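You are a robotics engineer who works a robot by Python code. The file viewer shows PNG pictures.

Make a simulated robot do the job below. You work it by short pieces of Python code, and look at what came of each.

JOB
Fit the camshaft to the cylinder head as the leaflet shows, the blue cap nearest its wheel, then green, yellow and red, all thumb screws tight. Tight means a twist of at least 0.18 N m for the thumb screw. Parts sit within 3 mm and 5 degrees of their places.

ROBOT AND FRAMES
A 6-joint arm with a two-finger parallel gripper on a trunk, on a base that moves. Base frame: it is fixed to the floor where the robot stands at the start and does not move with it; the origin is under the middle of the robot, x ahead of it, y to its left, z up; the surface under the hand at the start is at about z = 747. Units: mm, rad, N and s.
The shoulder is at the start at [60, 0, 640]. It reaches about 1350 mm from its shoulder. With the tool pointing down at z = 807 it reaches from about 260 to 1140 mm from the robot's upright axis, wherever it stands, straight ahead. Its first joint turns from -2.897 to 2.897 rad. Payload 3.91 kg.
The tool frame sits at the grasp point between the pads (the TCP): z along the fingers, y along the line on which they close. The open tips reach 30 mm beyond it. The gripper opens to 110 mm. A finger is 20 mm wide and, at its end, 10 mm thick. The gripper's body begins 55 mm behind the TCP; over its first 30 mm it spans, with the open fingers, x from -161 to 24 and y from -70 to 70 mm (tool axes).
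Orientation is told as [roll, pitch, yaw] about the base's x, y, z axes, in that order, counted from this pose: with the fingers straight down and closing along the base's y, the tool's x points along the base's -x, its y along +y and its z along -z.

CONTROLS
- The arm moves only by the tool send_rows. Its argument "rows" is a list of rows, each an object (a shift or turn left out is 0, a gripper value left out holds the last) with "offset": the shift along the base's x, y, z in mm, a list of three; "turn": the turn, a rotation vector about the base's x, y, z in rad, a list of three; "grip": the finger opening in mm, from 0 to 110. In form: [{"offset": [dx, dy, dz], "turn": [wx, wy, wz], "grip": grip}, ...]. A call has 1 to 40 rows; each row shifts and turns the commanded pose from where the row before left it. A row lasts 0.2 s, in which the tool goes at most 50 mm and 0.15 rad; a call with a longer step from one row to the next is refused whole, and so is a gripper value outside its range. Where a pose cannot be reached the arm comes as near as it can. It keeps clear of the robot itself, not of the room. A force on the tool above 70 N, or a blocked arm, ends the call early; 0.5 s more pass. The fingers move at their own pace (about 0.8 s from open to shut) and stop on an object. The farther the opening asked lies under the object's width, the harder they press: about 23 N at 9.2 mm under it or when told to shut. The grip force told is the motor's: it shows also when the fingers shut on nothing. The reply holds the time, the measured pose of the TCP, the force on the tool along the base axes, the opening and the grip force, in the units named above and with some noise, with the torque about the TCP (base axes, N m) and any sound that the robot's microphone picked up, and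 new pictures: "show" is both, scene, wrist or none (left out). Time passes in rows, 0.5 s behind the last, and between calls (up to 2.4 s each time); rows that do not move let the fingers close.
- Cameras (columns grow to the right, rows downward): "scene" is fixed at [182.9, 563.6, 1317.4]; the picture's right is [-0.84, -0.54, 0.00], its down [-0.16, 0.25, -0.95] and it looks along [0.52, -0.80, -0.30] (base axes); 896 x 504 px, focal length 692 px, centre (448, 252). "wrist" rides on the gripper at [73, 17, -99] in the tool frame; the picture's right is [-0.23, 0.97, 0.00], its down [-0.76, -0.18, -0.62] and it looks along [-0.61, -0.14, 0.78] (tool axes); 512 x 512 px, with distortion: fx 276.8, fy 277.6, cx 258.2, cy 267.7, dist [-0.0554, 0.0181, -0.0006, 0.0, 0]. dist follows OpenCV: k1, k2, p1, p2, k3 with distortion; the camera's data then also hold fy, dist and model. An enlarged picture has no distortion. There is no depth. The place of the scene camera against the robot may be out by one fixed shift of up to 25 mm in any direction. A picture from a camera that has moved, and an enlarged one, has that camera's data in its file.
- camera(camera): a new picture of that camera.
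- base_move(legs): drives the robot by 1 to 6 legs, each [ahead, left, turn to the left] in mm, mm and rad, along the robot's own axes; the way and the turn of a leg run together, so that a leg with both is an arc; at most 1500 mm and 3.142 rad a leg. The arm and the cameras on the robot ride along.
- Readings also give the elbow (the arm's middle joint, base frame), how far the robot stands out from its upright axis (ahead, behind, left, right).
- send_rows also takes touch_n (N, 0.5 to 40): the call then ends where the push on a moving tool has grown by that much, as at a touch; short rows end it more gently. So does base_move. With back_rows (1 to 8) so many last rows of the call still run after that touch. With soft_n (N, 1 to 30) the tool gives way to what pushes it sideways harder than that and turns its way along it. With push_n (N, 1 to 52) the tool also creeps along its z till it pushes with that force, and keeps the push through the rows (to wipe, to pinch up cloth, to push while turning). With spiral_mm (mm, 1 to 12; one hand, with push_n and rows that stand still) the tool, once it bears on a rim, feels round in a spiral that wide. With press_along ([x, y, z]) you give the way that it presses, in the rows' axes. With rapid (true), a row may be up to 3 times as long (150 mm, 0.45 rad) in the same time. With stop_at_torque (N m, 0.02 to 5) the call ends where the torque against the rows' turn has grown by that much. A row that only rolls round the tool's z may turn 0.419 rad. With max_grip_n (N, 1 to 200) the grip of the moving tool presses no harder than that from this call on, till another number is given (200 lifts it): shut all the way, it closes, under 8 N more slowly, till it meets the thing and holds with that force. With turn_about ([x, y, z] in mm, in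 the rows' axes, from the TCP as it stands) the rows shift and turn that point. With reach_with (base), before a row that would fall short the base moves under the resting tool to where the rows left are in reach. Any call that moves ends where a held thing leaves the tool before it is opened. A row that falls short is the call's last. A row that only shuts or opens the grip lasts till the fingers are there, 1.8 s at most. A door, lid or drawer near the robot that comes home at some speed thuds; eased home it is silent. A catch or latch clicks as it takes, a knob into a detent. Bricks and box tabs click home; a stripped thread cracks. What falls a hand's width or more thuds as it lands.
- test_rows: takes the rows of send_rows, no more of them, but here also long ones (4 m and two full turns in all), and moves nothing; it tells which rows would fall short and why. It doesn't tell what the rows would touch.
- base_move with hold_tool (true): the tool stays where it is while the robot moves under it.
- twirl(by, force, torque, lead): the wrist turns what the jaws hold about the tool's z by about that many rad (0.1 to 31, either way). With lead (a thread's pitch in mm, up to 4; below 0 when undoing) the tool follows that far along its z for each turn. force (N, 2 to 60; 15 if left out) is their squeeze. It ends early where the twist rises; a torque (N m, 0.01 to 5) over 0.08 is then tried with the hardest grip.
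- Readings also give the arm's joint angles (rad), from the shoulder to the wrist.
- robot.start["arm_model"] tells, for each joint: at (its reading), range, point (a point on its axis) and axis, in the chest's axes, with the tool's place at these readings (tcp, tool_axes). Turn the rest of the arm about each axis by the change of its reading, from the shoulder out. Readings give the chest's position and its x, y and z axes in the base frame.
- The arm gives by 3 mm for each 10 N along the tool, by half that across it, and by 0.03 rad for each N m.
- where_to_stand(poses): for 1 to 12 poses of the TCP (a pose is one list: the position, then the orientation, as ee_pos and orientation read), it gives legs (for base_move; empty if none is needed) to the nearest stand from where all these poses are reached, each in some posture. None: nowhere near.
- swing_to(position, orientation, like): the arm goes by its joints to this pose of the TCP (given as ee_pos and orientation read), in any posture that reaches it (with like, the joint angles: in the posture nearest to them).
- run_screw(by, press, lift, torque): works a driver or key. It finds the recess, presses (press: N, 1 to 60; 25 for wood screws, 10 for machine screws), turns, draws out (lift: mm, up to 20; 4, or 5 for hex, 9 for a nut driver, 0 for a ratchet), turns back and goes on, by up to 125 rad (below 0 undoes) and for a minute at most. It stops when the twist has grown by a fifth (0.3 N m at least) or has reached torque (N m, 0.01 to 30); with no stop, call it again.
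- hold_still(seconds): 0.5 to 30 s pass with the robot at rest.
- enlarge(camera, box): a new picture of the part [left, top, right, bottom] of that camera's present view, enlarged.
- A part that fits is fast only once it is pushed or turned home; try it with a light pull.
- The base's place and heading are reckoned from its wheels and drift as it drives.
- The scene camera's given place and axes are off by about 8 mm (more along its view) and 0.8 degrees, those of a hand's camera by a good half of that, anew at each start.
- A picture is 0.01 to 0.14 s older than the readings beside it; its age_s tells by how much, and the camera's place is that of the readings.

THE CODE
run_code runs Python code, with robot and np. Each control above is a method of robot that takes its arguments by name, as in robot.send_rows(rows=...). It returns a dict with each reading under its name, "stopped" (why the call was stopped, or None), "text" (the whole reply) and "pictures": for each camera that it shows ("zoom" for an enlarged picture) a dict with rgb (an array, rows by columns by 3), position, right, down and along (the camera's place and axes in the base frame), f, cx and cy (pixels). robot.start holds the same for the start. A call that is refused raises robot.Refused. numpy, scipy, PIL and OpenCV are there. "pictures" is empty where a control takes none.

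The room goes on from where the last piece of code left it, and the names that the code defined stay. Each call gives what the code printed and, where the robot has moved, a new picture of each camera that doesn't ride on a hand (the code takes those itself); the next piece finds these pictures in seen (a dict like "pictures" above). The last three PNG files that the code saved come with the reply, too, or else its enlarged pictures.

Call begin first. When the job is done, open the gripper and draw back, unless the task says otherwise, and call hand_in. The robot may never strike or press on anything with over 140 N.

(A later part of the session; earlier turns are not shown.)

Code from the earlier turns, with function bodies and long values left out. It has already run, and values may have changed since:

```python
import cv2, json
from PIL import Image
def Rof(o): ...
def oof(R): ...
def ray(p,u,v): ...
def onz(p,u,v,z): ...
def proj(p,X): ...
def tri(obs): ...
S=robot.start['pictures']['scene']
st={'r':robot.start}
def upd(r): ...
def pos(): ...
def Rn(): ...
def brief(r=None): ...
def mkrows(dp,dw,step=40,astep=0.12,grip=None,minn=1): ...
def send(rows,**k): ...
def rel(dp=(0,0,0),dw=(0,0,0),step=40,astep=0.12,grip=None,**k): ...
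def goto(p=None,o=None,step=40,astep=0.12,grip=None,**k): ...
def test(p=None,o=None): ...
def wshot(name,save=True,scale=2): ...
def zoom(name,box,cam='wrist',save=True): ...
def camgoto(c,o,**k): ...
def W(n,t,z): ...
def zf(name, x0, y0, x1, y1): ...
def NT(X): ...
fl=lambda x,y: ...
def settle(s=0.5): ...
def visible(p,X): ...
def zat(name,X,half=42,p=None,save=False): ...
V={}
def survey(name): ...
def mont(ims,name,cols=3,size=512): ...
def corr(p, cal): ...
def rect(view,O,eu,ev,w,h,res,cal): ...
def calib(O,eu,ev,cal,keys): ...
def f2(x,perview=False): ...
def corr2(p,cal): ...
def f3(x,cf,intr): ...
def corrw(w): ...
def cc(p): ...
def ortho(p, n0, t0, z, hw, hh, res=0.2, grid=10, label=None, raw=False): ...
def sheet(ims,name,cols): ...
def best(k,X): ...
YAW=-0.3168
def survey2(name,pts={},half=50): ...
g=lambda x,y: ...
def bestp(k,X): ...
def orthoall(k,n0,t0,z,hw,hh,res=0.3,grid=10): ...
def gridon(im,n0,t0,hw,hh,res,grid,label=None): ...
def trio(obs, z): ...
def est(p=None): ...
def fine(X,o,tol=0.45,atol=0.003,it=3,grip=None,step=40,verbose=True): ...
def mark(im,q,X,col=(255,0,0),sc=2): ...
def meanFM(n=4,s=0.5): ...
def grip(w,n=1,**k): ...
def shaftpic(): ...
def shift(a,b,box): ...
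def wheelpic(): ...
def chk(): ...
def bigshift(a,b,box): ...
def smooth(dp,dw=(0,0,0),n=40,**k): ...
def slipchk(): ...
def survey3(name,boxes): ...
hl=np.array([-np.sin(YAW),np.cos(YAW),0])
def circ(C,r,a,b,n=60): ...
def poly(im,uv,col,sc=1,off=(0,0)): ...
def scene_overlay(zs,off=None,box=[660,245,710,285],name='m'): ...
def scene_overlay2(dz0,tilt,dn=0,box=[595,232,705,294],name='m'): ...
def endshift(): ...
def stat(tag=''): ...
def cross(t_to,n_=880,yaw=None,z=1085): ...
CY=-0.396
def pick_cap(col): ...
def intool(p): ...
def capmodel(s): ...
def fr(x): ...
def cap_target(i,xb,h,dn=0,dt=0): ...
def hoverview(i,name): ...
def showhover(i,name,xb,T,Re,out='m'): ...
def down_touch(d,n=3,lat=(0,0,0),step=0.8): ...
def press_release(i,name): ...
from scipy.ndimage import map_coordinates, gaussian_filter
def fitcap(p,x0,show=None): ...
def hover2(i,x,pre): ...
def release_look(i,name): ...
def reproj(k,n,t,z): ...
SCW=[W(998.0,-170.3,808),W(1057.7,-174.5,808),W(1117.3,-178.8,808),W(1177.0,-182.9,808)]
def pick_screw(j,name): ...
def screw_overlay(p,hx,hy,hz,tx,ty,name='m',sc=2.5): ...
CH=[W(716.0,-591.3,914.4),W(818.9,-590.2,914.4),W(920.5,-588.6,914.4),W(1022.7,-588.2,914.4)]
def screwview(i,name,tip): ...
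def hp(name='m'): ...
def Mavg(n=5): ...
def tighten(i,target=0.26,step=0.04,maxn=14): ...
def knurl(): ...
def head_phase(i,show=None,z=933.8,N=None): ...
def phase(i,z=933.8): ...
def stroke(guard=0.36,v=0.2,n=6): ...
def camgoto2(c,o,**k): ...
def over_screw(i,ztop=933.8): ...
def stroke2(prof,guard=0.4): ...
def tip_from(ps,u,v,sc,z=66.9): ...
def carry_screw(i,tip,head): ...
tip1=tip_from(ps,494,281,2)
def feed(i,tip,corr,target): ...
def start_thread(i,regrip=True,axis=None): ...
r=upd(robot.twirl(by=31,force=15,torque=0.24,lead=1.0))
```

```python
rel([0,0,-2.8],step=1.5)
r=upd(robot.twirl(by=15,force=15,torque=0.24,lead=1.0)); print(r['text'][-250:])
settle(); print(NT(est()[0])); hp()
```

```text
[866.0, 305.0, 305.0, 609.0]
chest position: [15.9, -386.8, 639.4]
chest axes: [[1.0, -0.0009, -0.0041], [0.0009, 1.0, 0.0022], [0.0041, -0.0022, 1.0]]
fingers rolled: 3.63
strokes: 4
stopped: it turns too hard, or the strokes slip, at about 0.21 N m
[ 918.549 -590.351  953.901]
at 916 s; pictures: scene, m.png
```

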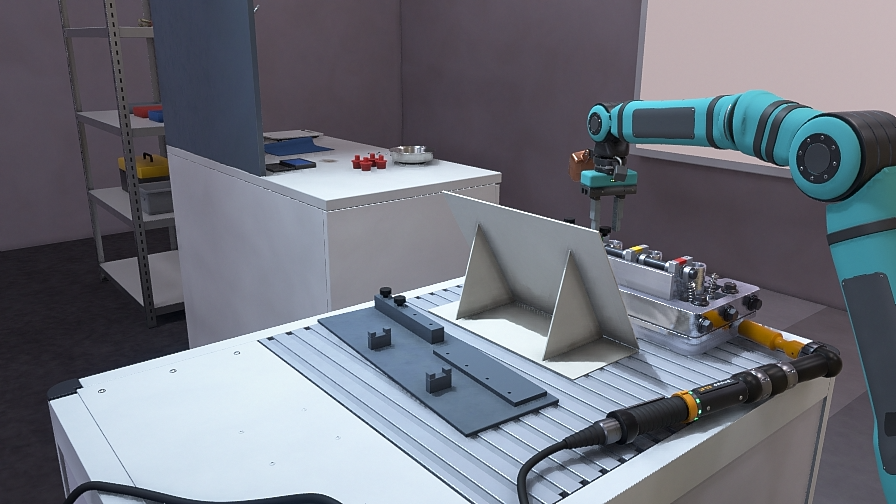

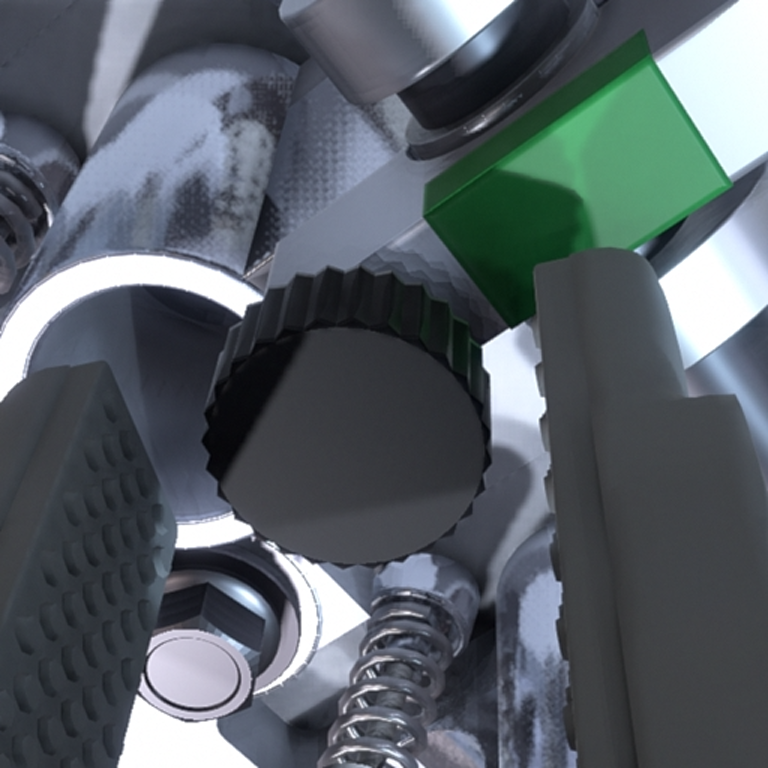

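```python
LONG=[0.06,0.13,0.2,0.2,0.2,0.2,0.14,0.09,0.05,0.02]
def finish(i,profs=(LONG,LONG,LONG,[0.1,0.06])):
    C=CH[i].copy(); C[2]=933.8+19; C=C-hl*0.8
    goto(None,[0,0,-0.312],grip=40); fine(C,[0,0,-0.312],it=1)
    im,b=phase(i); ph=b[1]
    for prof in profs:
        out=stroke2(prof); im,b=phase(i); print(out,'follow would be',round(out[0]%0.2244,3),'seen',round((ph-b[1]+0.03)%0.2244-0.03,3)); ph=b[1]
    Image.fromarray(im).save('m.png')
finish(2)
```

```text
fine it 1 at [ 921.106 -589.894  951.673] err [ 0.599 -0.494 -1.127] rot err [ 5.403 -1.055 -4.253] F [0.15, 0.04, 0.19] M [0.0, 0.01, 0.02]
(1.28, [0.21, 0.14, 0.1], None, []) follow would be 0.158 seen 0.186
(1.282, [0.14, 0.14, 0.08], None, []) follow would be 0.16 seen 0.179
(1.281, [0.21, -0.07, 0.01], None, []) follow would be 0.159 seen 0.127
(0.158, [0.19, 0.13, 0.1], None, []) follow would be 0.158 seen 0.025
at 955 s; pictures: scene, m.png
```

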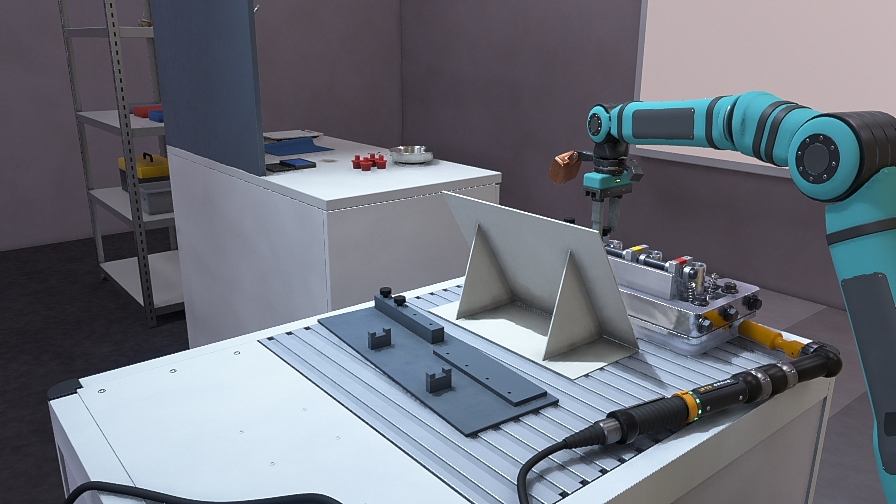

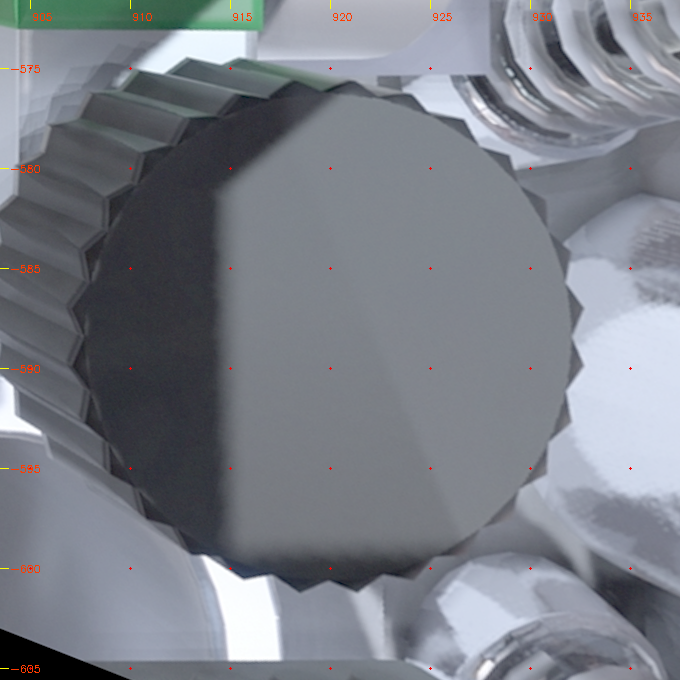

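```python
rel([0,0,50],step=15); cross(-175,930,CY); goto(W(1080,-175,900),[0,0,CY])
ok=pick_screw(2,'sc2')
ps=zoom('scr',[190,170,280,260],save=False); screw_overlay(ps,0.3,1.0,19.7,-0.3,0.9,'m2',sc=2)
```

```text
fine it 1 at [1116.917 -179.179  850.101] err [-0.328  0.419  0.101] rot err [-1.668 -0.179 -0.903] F [0.05, -0.21, -0.2] M [-0.01, -0.04, -0.03]
fine it 2 at [1118.384 -180.301  827.091] err [ 1.14  -0.703 -0.909] rot err [-0.678  2.107  8.289] F [0.05, -0.05, -0.38] M [0.03, -0.01, 0.01]
closed [1118.202 -180.66   827.393] [-0.001  0.003 -0.388] [0.243 0.483 0.065] [ 0.03  -0.027  0.015] 24.8
up [1119.398 -181.357  873.3  ] [ 0.392 -0.068 -0.55 ] [ 0.009  0.003 -0.01 ] 24.8
at 975 s; pictures: scene, m.png, m2.png
```

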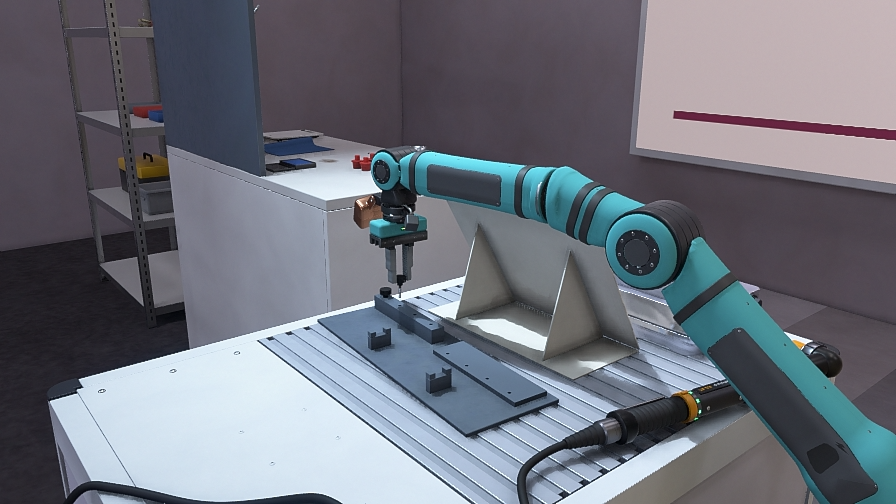

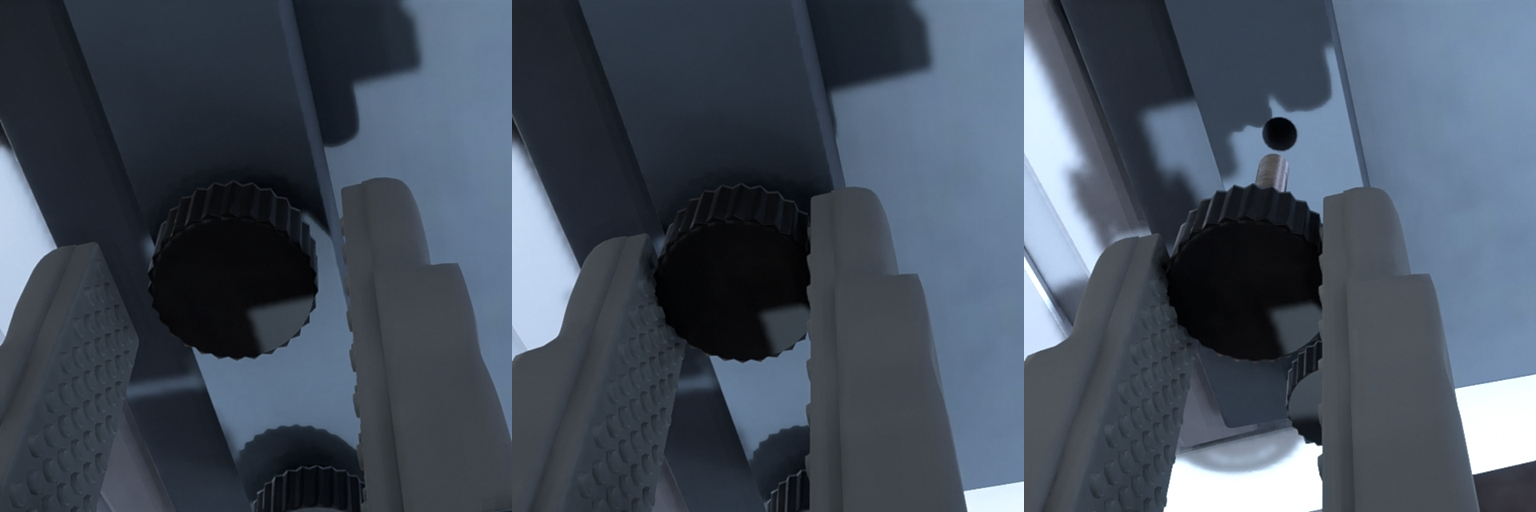

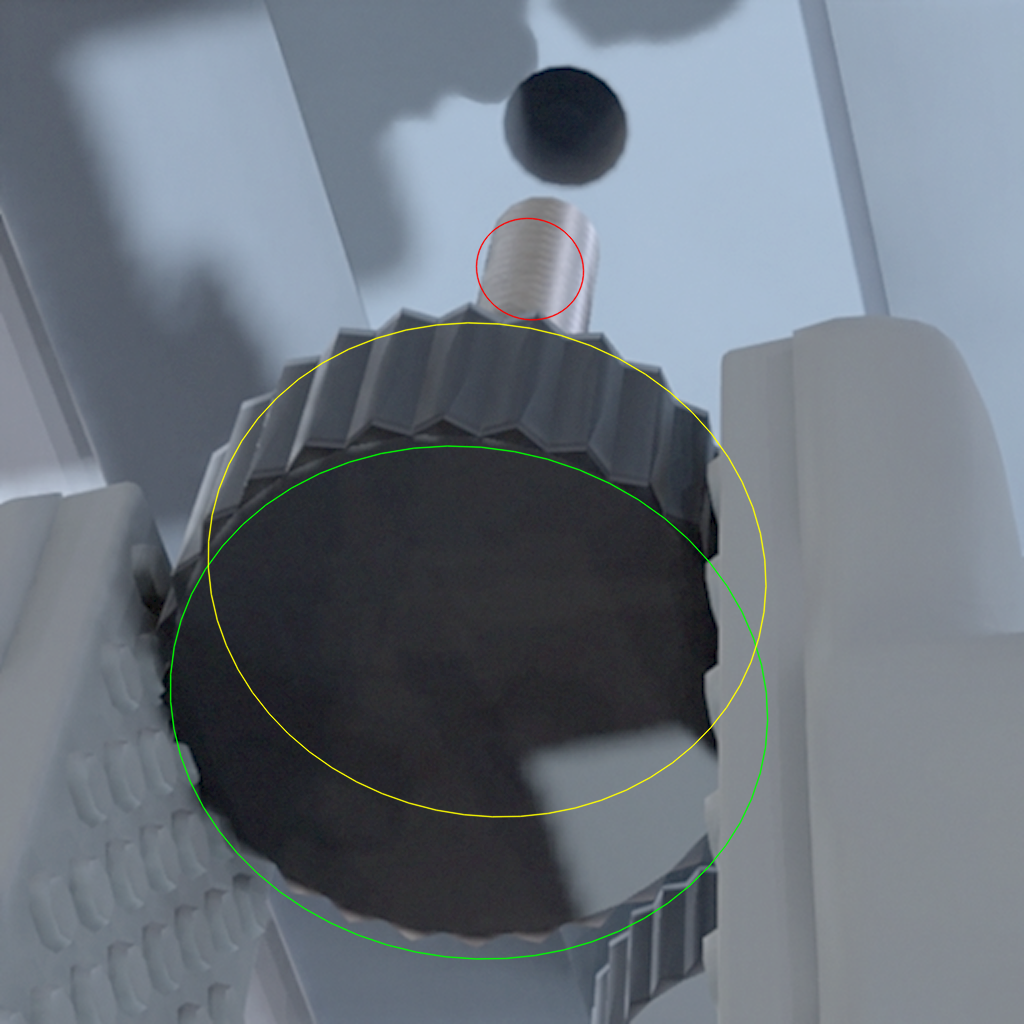

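```python
tip2=tip_from(ps,544,249,2); print(tip2)
carry_screw(1,tip2,np.array([1.2,0.9,19.7]))
im,T,Re=screwview(1,'sv4',tip2); sheet([im,cv2.resize(V['sv4']['tiles'][0]['rgb'],(600,600),interpolation=cv2.INTER_CUBIC)],'m',2)
```

```text
[ 0.63   1.971 67.7  ]
lean [-0.017  0.018  0.   ]
fine it 1 at [ 819.111 -590.04   997.266] err [-1.227  0.607  1.151] rot err [-3.159 -0.115 -1.505] F [0.37, -0.12, -0.03] M [0.03, -0.02, 0.01]
sv4 T [ 819.148 -589.975  997.266] [-0.025  0.011 -0.318] tip [ 817.788 -589.723  929.549]
at 986 s; pictures: scene, m.png
```

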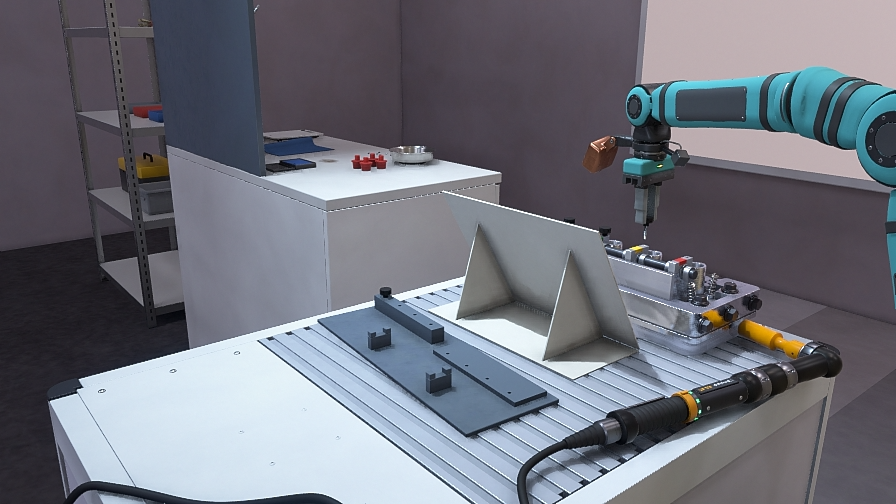

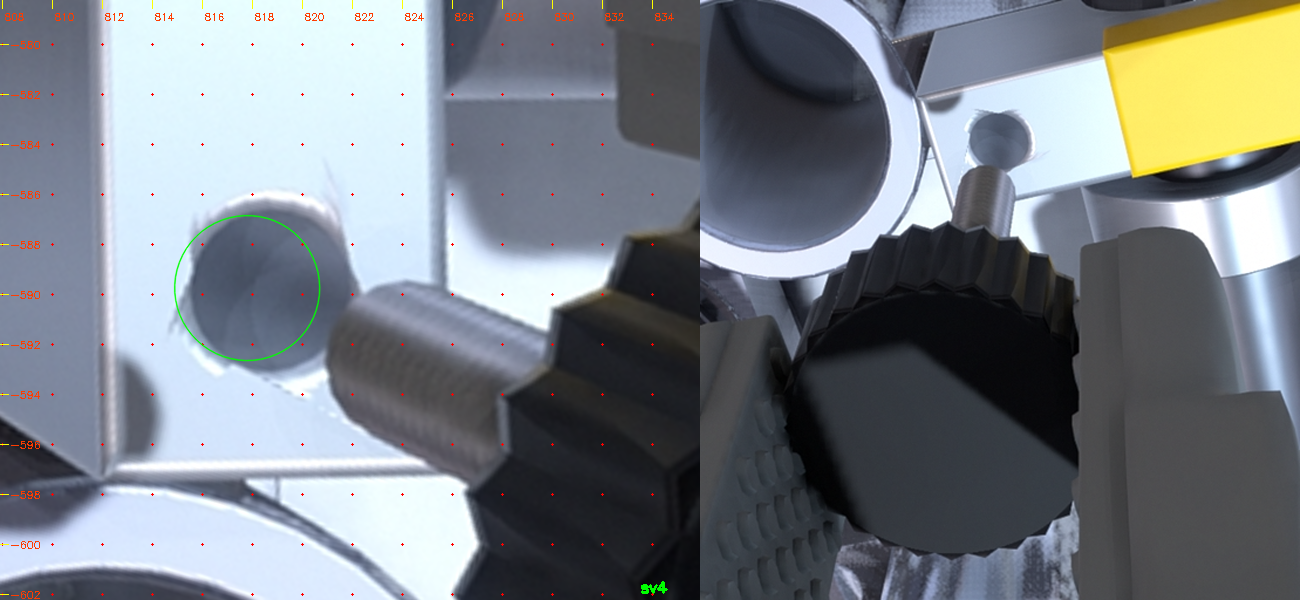

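```python
e=feed(1,tip2,(1.0,-0.1),(818.9,-590.0))
if e[2]<893: print(start_thread(1,axis=W(818.7,-590.2,914.4)))
hp()
```

```text
tip [ 818.237 -590.636  919.431]
touch: stopped in row 35: the force on the tool changed by as much as was asked; the commanded pose now lies on the row's line, as far along as the tool got T [ 820.449 -589.884  958.012] [-0.028  0.013 -0.318] F [-1.435 -3.869 -0.77 ] M [-0.025  0.013  0.015]
tip [ 818.924 -589.837  890.297]
fine it 2 at [ 819.483 -590.162  958.602] err [0.775 0.838 0.302] rot err [ 2.897  7.548 -1.665] F [0.36, 0.15, 0.42] M [0.01, -0.03, -0.02]
held [ 819.402 -590.004  958.754] [ 0.03   3.937 -0.26 ] [-0.006 -0.013 -0.02 ] 24.7
preload [ 819.447 -589.962  958.736] [-1.362  1.186  3.47 ] [-0.022  0.003  0.   ]
turned [ 816.699 -591.192  958.602] [-10.667  -1.234   3.825] [-0.181  0.224  0.04 ] None
pull test [ 816.687 -591.195  958.584] [-7.425  0.01   1.86 ] [-0.181  0.192  0.04 ]
back [ 816.7   -591.23   958.598] [-7.227  0.331  3.49 ] [-0.111  0.173  0.01 ]
1.86
at 1011 s; pictures: scene, m.png
```

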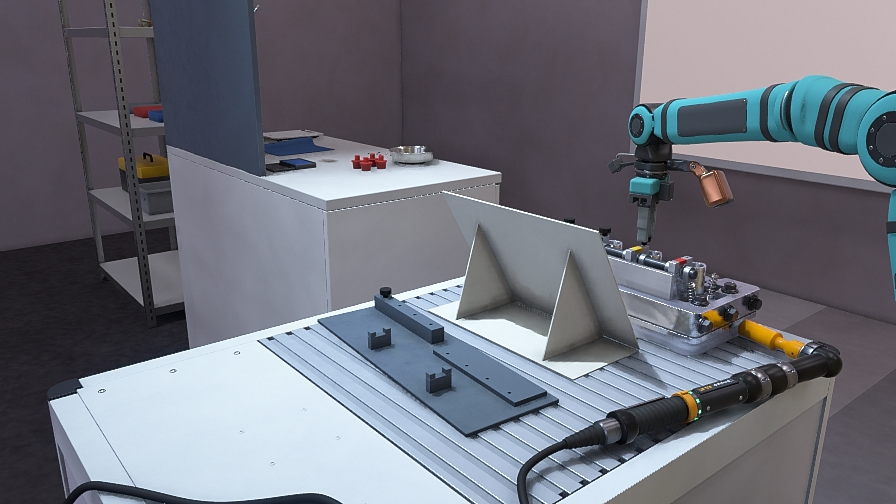

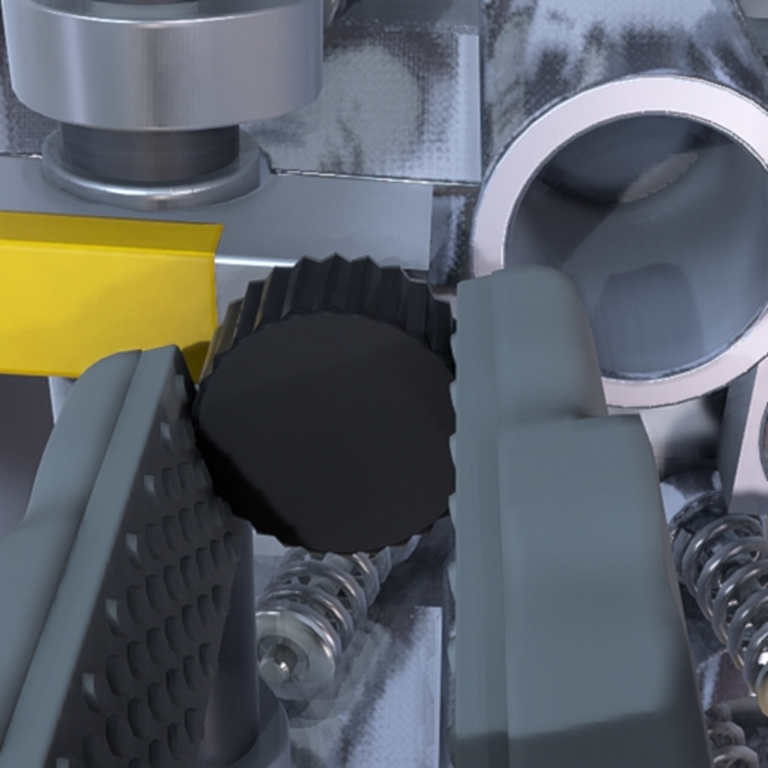

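```python
grip(38,1); goto(None,[0,0,-1.7]); goto(None,[0,0,YAW]); fine(W(818.1,-590.6,957.3),[0,0,YAW],it=2,tol=0.5)
r=upd(robot.twirl(by=18,force=15,torque=0.24,lead=1.0)); print(r['text'][-200:])
settle(); print(NT(est()[0])); hp()
```

```text
fine it 2 at [ 818.858 -590.974  957.582] err [ 0.758 -0.374  0.282] rot err [ 5.802  5.183 -4.729] F [-0.2, -0.18, -0.07] M [0.0, 0.01, 0.03]
2]
stands out: [728.0, 305.0, 305.0, 537.0]
chest position: [15.2, -386.2, 639.7]
chest axes: [[1.0, -0.0009, -0.0034], [0.0009, 1.0, 0.0019], [0.0034, -0.0019, 1.0]]
fingers rolled: 17.994
strokes: 7
[ 818.254 -590.745  954.67 ]
at 1080 s; pictures: scene, m.png
```

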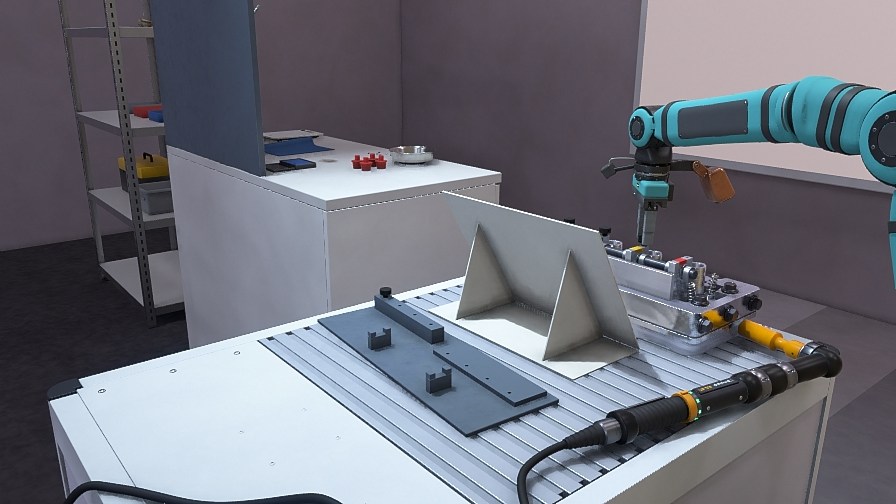

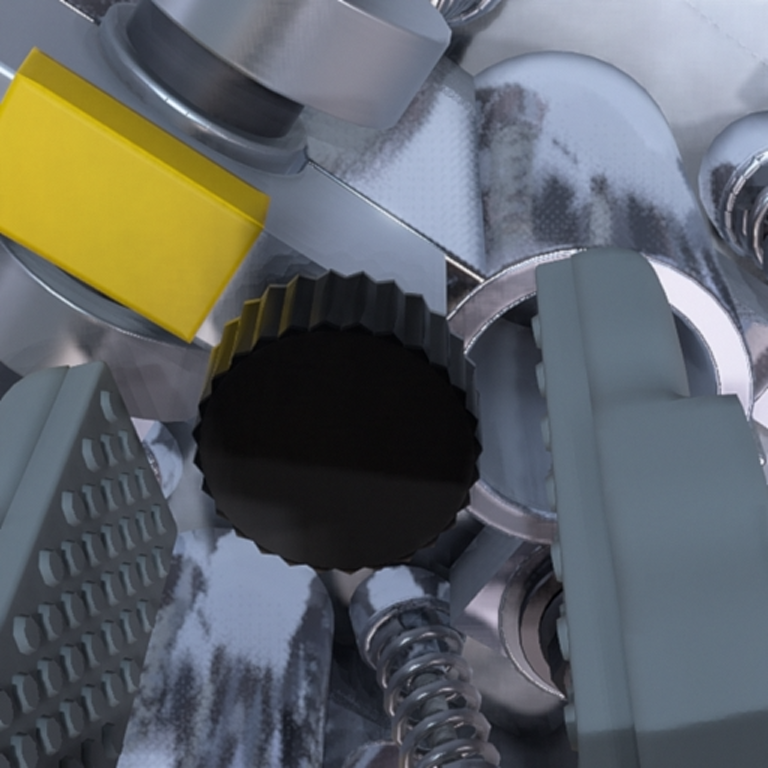

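```python
goto(None,[0,0,-1.0]); goto(None,[0,0,0.5]); fine(W(818.2,-590.6,953.3),[0,0,1.7],it=1)
send([{'grip':0}]+[{'offset':[0,0,0]}]*2,max_grip_n=200); print(st['r']['joint angles'])
y0=st['r']['orientation'][2]
r=send([{'offset':[0,0,-0.02],'turn':[0,0,-0.12]}]*38,stop_at_torque=0.07)
unw=lambda a:(a+0.5)%(2*np.pi)-0.5
print('turned',unw(y0-r['orientation'][2]),r['moment'],r['wrist_force'],r['joint angles'])
def toothphase():
    p=zoom('_h',[195,185,275,265],save=False); q=intool(p); g=gaussian_filter(cv2.cvtColor(p['rgb'],cv2.COLOR_RGB2GRAY).astype(float),0.8)
    th=np.radians(np.arange(-45,45,0.4)); X=np.c_[12.3*np.cos(th),0.9+12.3*np.sin(th),np.full_like(th,25.)]; uv=proj(q,X)
    v=map_coordinates(g,[uv[:,1],uv[:,0]],order=1); v=v/gaussian_filter(v,30)-1; return np.angle((v*np.exp(-28j*th)).mean())/28
ph=toothphase()
for k in range(7):
    r=send([{'turn':[0,0,-0.08]}]); m=r['moment'][2]; r2=settle(); p2=toothphase(); print(k,round(unw(y0-r['orientation'][2]),3),m,r2['moment'][2],'slip',round((p2-ph+0.112)%0.2244-0.112,3)); ph=p2
hp()
```

```text
fine it 1 at [ 818.967 -590.788  952.361] err [ 0.767 -0.188 -0.939] rot err [-5.156  0.185 -2.264] F [0.15, 0.06, -0.17] M [0.03, 0.0, -0.01]
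[0.649, 0.211, 0.0, 1.532, -0.007, 1.395, -2.347]
STOPPED stopped in row 31: the torque grew by the amount asked; the commanded pose is now the measured one
turned 3.6310000000000002 [-0.05, -0.01, 0.0] [-3.6, 0.4, -0.9] [0.651, 0.211, 0.0, 1.532, 0.002, 1.398, 1.281]
0 3.709 0.01 0.03 slip 0.001
1 3.789 0.1 0.04 slip 0.006
2 3.869 0.06 0.04 slip 0.002
3 3.947 0.07 0.03 slip -0.008
4 4.026 0.05 0.08 slip 0.005
5 4.102 0.07 0.07 slip 0.001
6 4.186 0.05 0.03 slip -0.011
at 1107 s; pictures: scene, m.png
```

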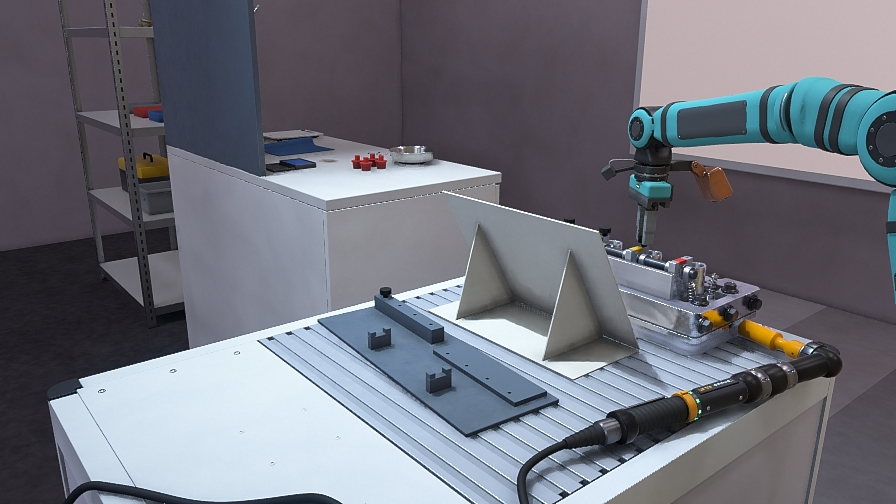

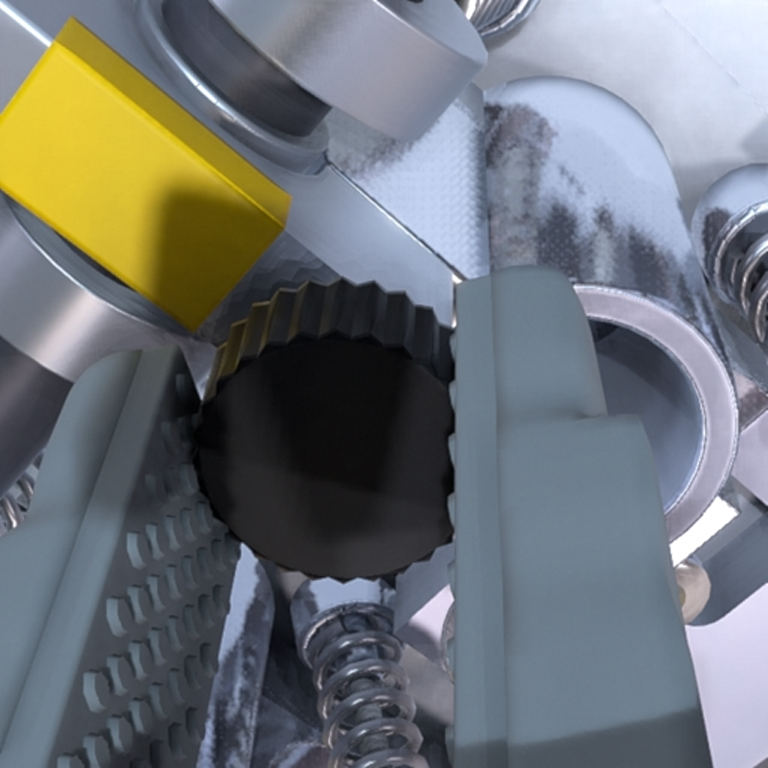

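```python
for k in range(12):
    r=send([{'turn':[0,0,-0.08]}]); m=r['moment'][2]; r2=settle(); p2=toothphase(); print(k,round(unw(y0-r['orientation'][2]),3),m,r2['moment'][2],'slip',round((p2-ph+0.112)%0.2244-0.112,3),r2['mean force']); ph=p2
hp(); print(st['r']['joint angles'])
```

```text
0 4.264 0.09 0.04 slip 0.014 [-1.5, 1.59, 0.22]
1 4.345 0.09 0.06 slip 0.001 [0.66, 2.79, 0.11]
2 4.424 0.07 0.07 slip -0.001 [-1.48, 1.92, -0.3]
3 4.504 0.07 0.0 slip 0.005 [-2.78, 0.95, -0.36]
4 4.583 0.1 0.03 slip 0.0 [-2.34, 0.99, -0.12]
5 4.661 0.11 0.08 slip -0.001 [-2.57, 0.29, 0.99]
6 4.742 0.13 0.05 slip 0.002 [-2.9, 0.47, -0.38]
7 4.82 0.13 0.02 slip 0.003 [-2.57, 0.68, 1.62]
8 4.903 0.14 0.06 slip -0.002 [-2.43, -0.44, 1.96]
9 4.979 0.16 0.08 slip -0.002 [-2.32, 0.34, 1.76]
10 5.062 0.12 0.06 slip -0.004 [-2.51, 0.43, 2.15]
11 5.144 0.09 0.03 slip -0.012 [-2.49, 0.21, 1.81]
[0.653, 0.211, 0.0, 1.532, 0.005, 1.396, 2.794]
at 1120 s; pictures: scene, m.png
```

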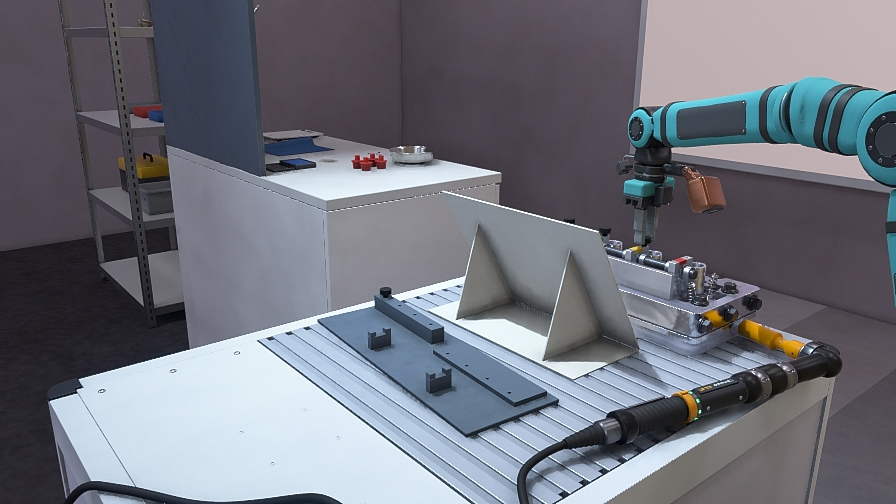

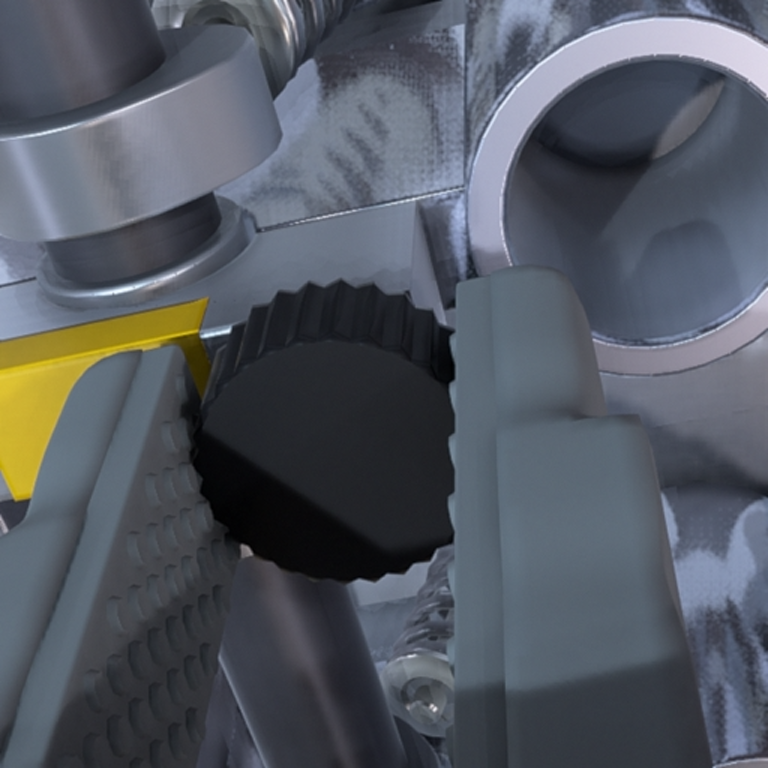

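```python
grip(38,1); goto(None,[0,0,-2.0]); goto(None,[0,0,-0.5]); fine(W(818.2,-590.6,952.8),[0,0,0.9],it=1)
send([{'grip':0}]+[{'offset':[0,0,0]}]*2,max_grip_n=200); y0=st['r']['orientation'][2]; ph=toothphase(); tot=0
for k in range(22):
    r=send([{'turn':[0,0,-0.08]}]); m=r['moment'][2]; r2=settle(); p2=toothphase(); sl=(p2-ph+0.112)%0.2244-0.112; tot+=sl
    print(k,round(unw(y0-r['orientation'][2]),3),m,r2['moment'][2],'slip',round(sl,3),'sum',round(tot,3),r2['mean force']); ph=p2
hp()
```

```text
fine it 1 at [ 819.593 -590.967  952.671] err [ 1.393 -0.367 -0.129] rot err [-1.538  0.804  4.052] F [-0.13, 0.01, -0.27] M [0.0, -0.03, -0.01]
0 0.072 0.17 0.08 slip 0.001 sum 0.001 [-2.39, 1.93, 0.01]
1 0.158 0.15 0.06 slip -0.002 sum -0.002 [-5.15, -0.36, -0.2]
2 0.234 0.14 0.06 slip 0.005 sum 0.003 [-4.76, 4.03, 0.18]
3 0.318 0.15 0.09 slip 0.009 sum 0.012 [-5.24, 4.27, -0.14]
4 0.393 0.2 0.1 slip 0.001 sum 0.013 [-4.83, 3.94, 0.03]
5 0.477 0.2 0.02 slip -0.003 sum 0.01 [-4.71, 4.0, -0.2]
6 0.552 0.18 0.08 slip 0.005 sum 0.014 [-4.99, 4.13, 0.09]
7 0.636 0.16 0.09 slip -0.001 sum 0.013 [-4.91, 4.26, 0.06]
8 0.71 0.22 0.12 slip 0.009 sum 0.022 [-4.67, 4.15, 0.19]
9 0.796 0.19 0.09 slip 0.002 sum 0.024 [-4.06, 4.37, -0.4]
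10 0.874 0.18 0.06 slip 0.008 sum 0.032 [-4.07, 4.06, -0.15]
11 0.948 0.23 0.13 slip 0.032 sum 0.064 [-6.12, 6.78, -0.07]
12 1.027 0.22 0.09 slip 0.032 sum 0.096 [-4.25, 4.46, 1.31]
13 1.113 0.21 0.12 slip 0.108 sum 0.204 [-1.55, 2.92, 1.68]
14 1.197 0.18 0.11 slip 0.053 sum 0.257 [-1.54, 0.81, 2.02]
15 1.272 0.21 0.08 slip 0.085 sum 0.343 [-0.27, 4.33, -0.27]
16 1.359 0.2 0.08 slip 0.052 sum 0.394 [1.01, 2.98, -0.56]
17 1.435 0.13 0.09 slip 0.095 sum 0.49 [1.11, 3.02, 0.02]
18 1.515 0.17 0.12 slip 0.018 sum 0.507 [-1.94, 5.97, 0.04]
19 1.596 0.22 0.14 slip -0.067 sum 0.441 [-1.63, 1.38, 0.41]
20 1.676 0.23 0.13 slip 0.042 sum 0.483 [2.7, -1.01, 0.34]
21 1.753 0.2 0.11 slip 0.066 sum 0.549 [-1.88, 1.13, -0.19]
at 1158 s; pictures: scene, m.png
```

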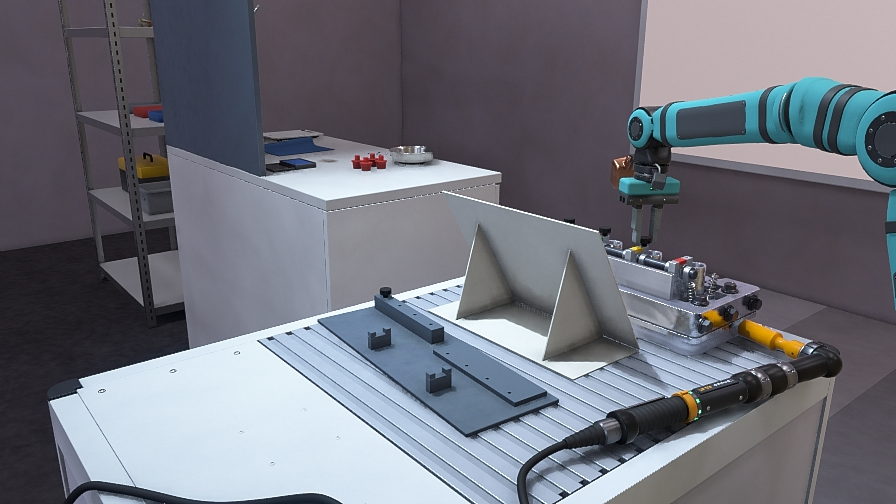

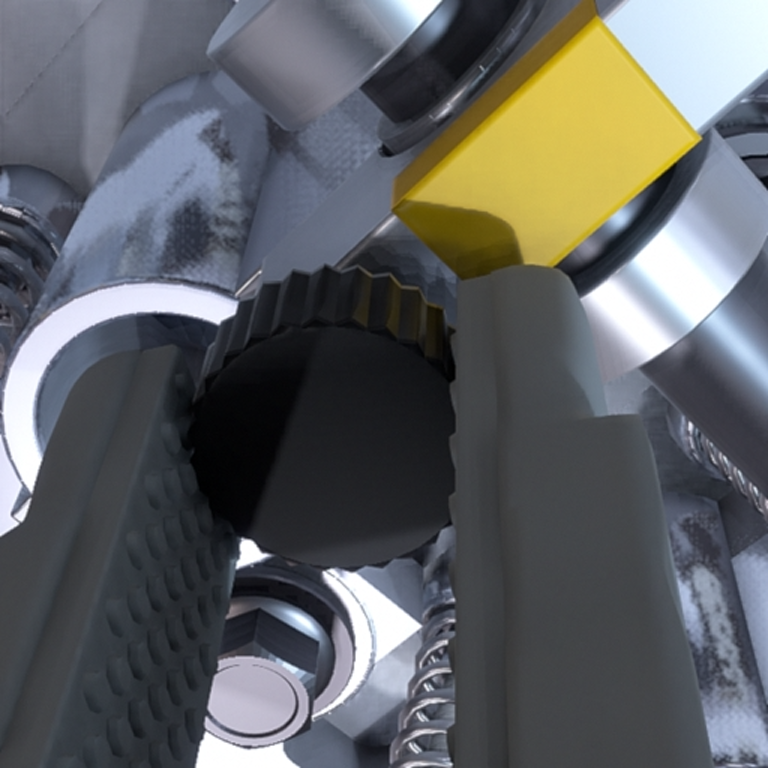

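```python
grip(40,1)
CH[1]=W(818.2,-590.0,914.4)
FAST=[0.15,0.35,0.41,0.35,0.15,0.06,0.02]
finish(1,(LONG,LONG,FAST,FAST,FAST,[0.1,0.06]))
```

```text
fine it 1 at [ 818.181 -591.68   953.198] err [-0.026 -0.88   0.398] rot err [ 1.673 -3.974  4.375] F [-0.06, 0.09, -0.12] M [0.01, 0.01, 0.0]
(1.278, [0.22, 0.16, 0.09], None, []) follow would be 0.156 seen 0.105
(1.28, [0.21, 0.1, 0.13], None, []) follow would be 0.158 seen 0.088
(1.482, [0.19, 0.14, 0.05], None, []) follow would be 0.136 seen 0.071
(1.478, [0.17, 0.13, 0.1], None, []) follow would be 0.132 seen 0.075
(1.479, [0.21, 0.12, 0.12], None, []) follow would be 0.133 seen 0.068
(0.155, [0.17, 0.14, 0.06], None, []) follow would be 0.155 seen 0.028
at 1216 s; pictures: scene, m.png
```

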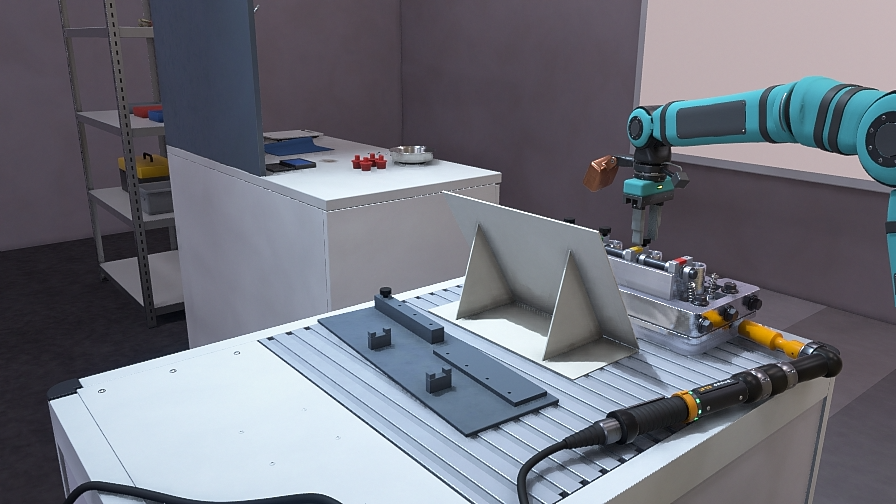

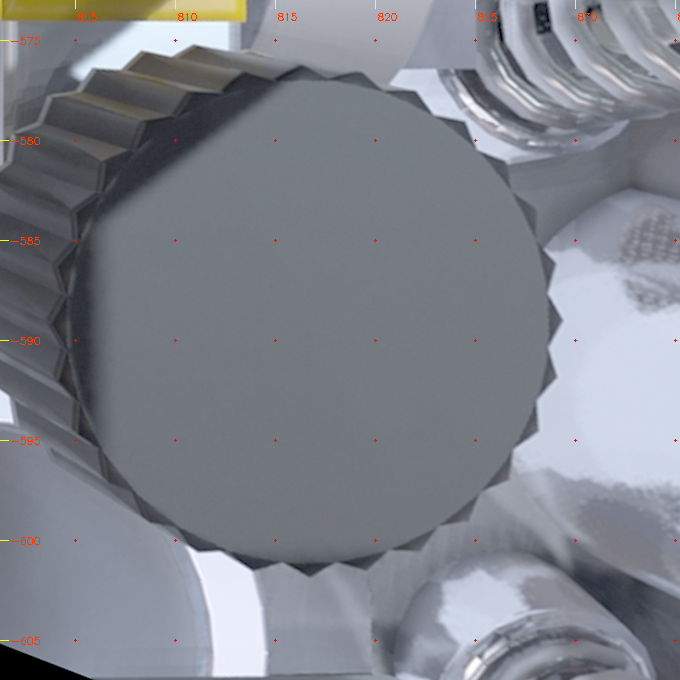

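```python
rel([0,0,50],step=15); cross(-175,900,CY); goto(W(1100,-178,885),[0,0,CY])
C=SCW[3]
t_=robot.test_rows(rows=[{'offset':(C+[0,0,70]-pos()).tolist()},{'offset':[0,0,-52]},{'offset':[0,0,50]}])['text']; print(t_)
if 'every row' in t_:
    ok=pick_screw(3,'sc3')
    ps=zoom('scr',[190,170,280,260],save=False); screw_overlay(ps,0.3,1.0,19.7,-0.3,0.9,'m2',sc=2); print(st['r']['elbow'],st['r']['joint angles'])
```

```text
every row is in reach
STOPPED stopped in row 2: the arm was blocked (upper arm on something outside); the commanded pose is now the measured one
STOPPED stopped in row 1: the arm was blocked (upper arm on something outside); the commanded pose is now the measured one
fine it 1 at [1168.176 -183.329  872.64 ] err [-8.768  0.37  22.64 ] rot err [-2.373 -4.578  3.832] F [0.1, 0.91, -0.35] M [0.05, -0.02, 0.0]
fine it 2 at [1176.118 -183.971  828.671] err [-0.827 -0.273  0.671] rot err [-0.424  0.561  3.224] F [0.07, -0.08, 0.2] M [0.02, -0.04, 0.0]
closed [1175.373 -184.308  828.523] [-0.001  0.002 -0.393] [-0.182 -0.072  0.745] [-0.025 -0.019 -0.02 ] 24.8
STOPPED stopped in row 7: the arm was blocked (upper arm on something outside); the commanded pose is now the measured one
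up [1170.793 -183.179  863.3  ] [ 0.182  0.304 -0.25 ] [-0.013 -0.025 -0.01 ] 24.8
[512.3, -467.0, 948.9] [0.157, 0.946, 0.0, 0.476, 0.0, 1.712, 0.236]
at 1241 s; hardest press of base, trunk or arm so far: 66 N; pictures: scene, m.png, m2.png
```

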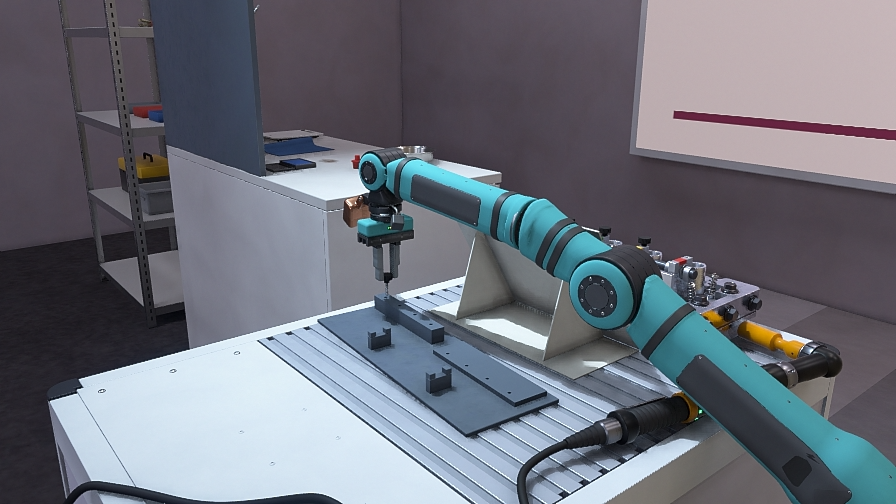

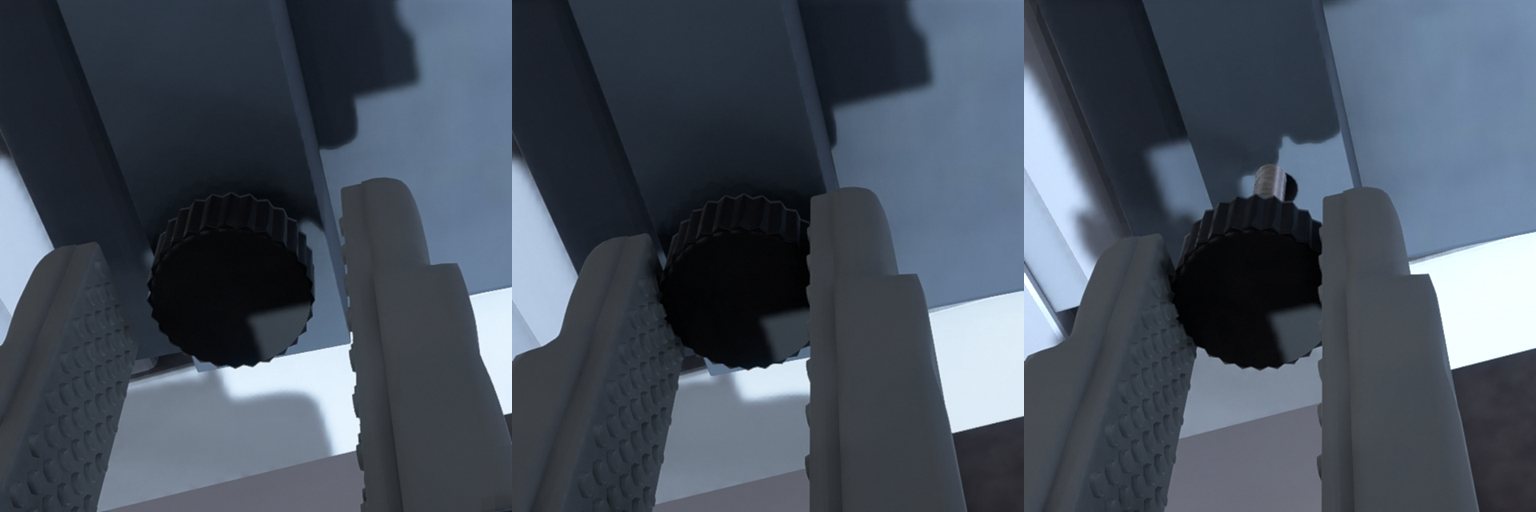

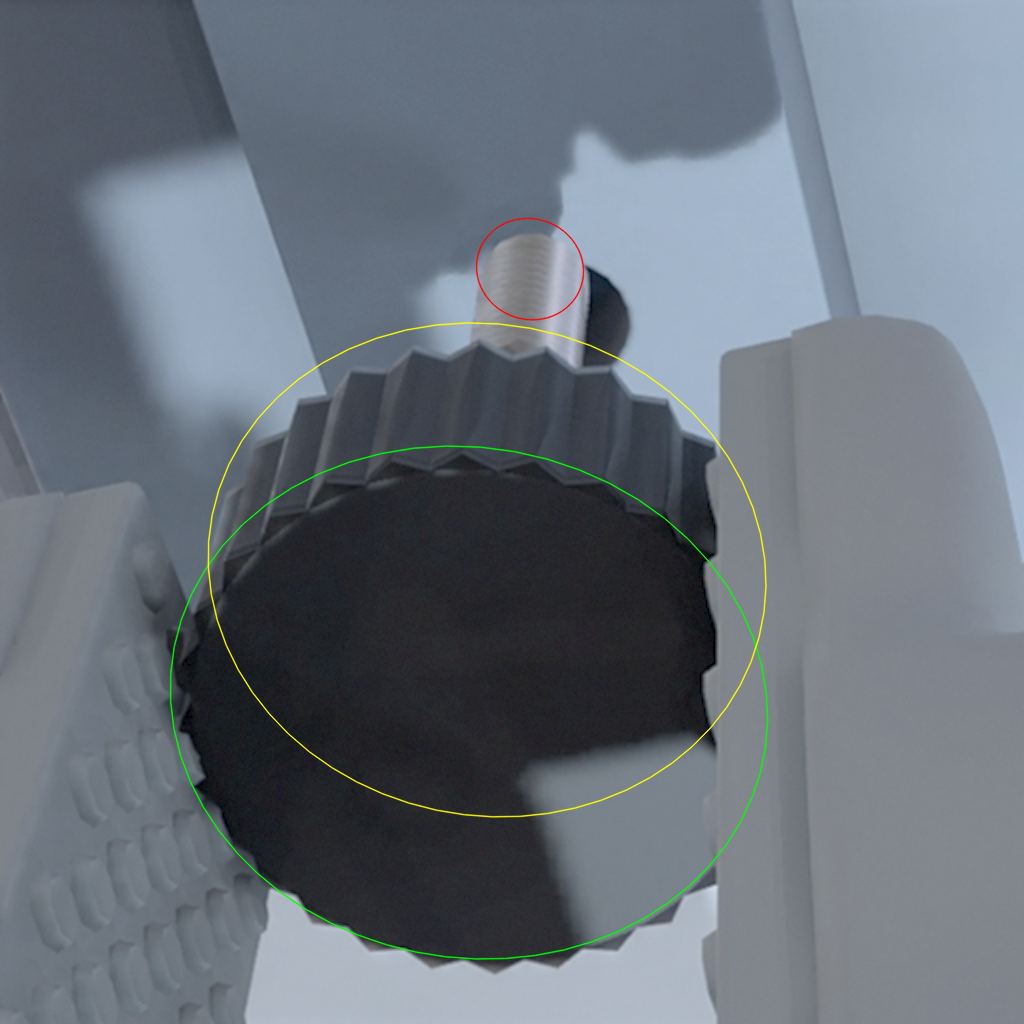

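```python
r=rel(W(-30,2,2),step=6); brief()
r=rel(W(-150,10,40),step=20); brief(); print(st['r']['elbow'])
goto(W(900,-170,1000))
now=robot.camera(camera='scene')['pictures']['scene']['rgb']
a=S['rgb'][300:504,490:860]; b=now[300:504,490:860]
d=np.clip(np.abs(a.astype(int)-b).max(2)*3,0,255).astype(np.uint8)
Image.fromarray(cv2.resize(np.vstack([a,b,np.dstack([d]*3)]),None,fx=2.2,fy=2.2,interpolation=cv2.INTER_CUBIC)).save('m.png')
```

```text
pos [1022.2, -537.0, 865.0] ori [0.001, -0.002, -0.393] F [-0.3, -0.6, -0.6] M [0.0, 0.01, -0.02] w 24.8 gf 22.7 stop None t 1242.4
pos [881.7, -477.6, 906.3] ori [0.0, -0.001, -0.394] F [0.4, -0.1, -0.9] M [0.02, -0.05, 0.03] w 24.8 gf 22.7 stop None t 1244.5
[331.9, -417.0, 1143.4]
at 1246 s; hardest press of base, trunk or arm so far: 66 N; pictures: scene, m.png
```

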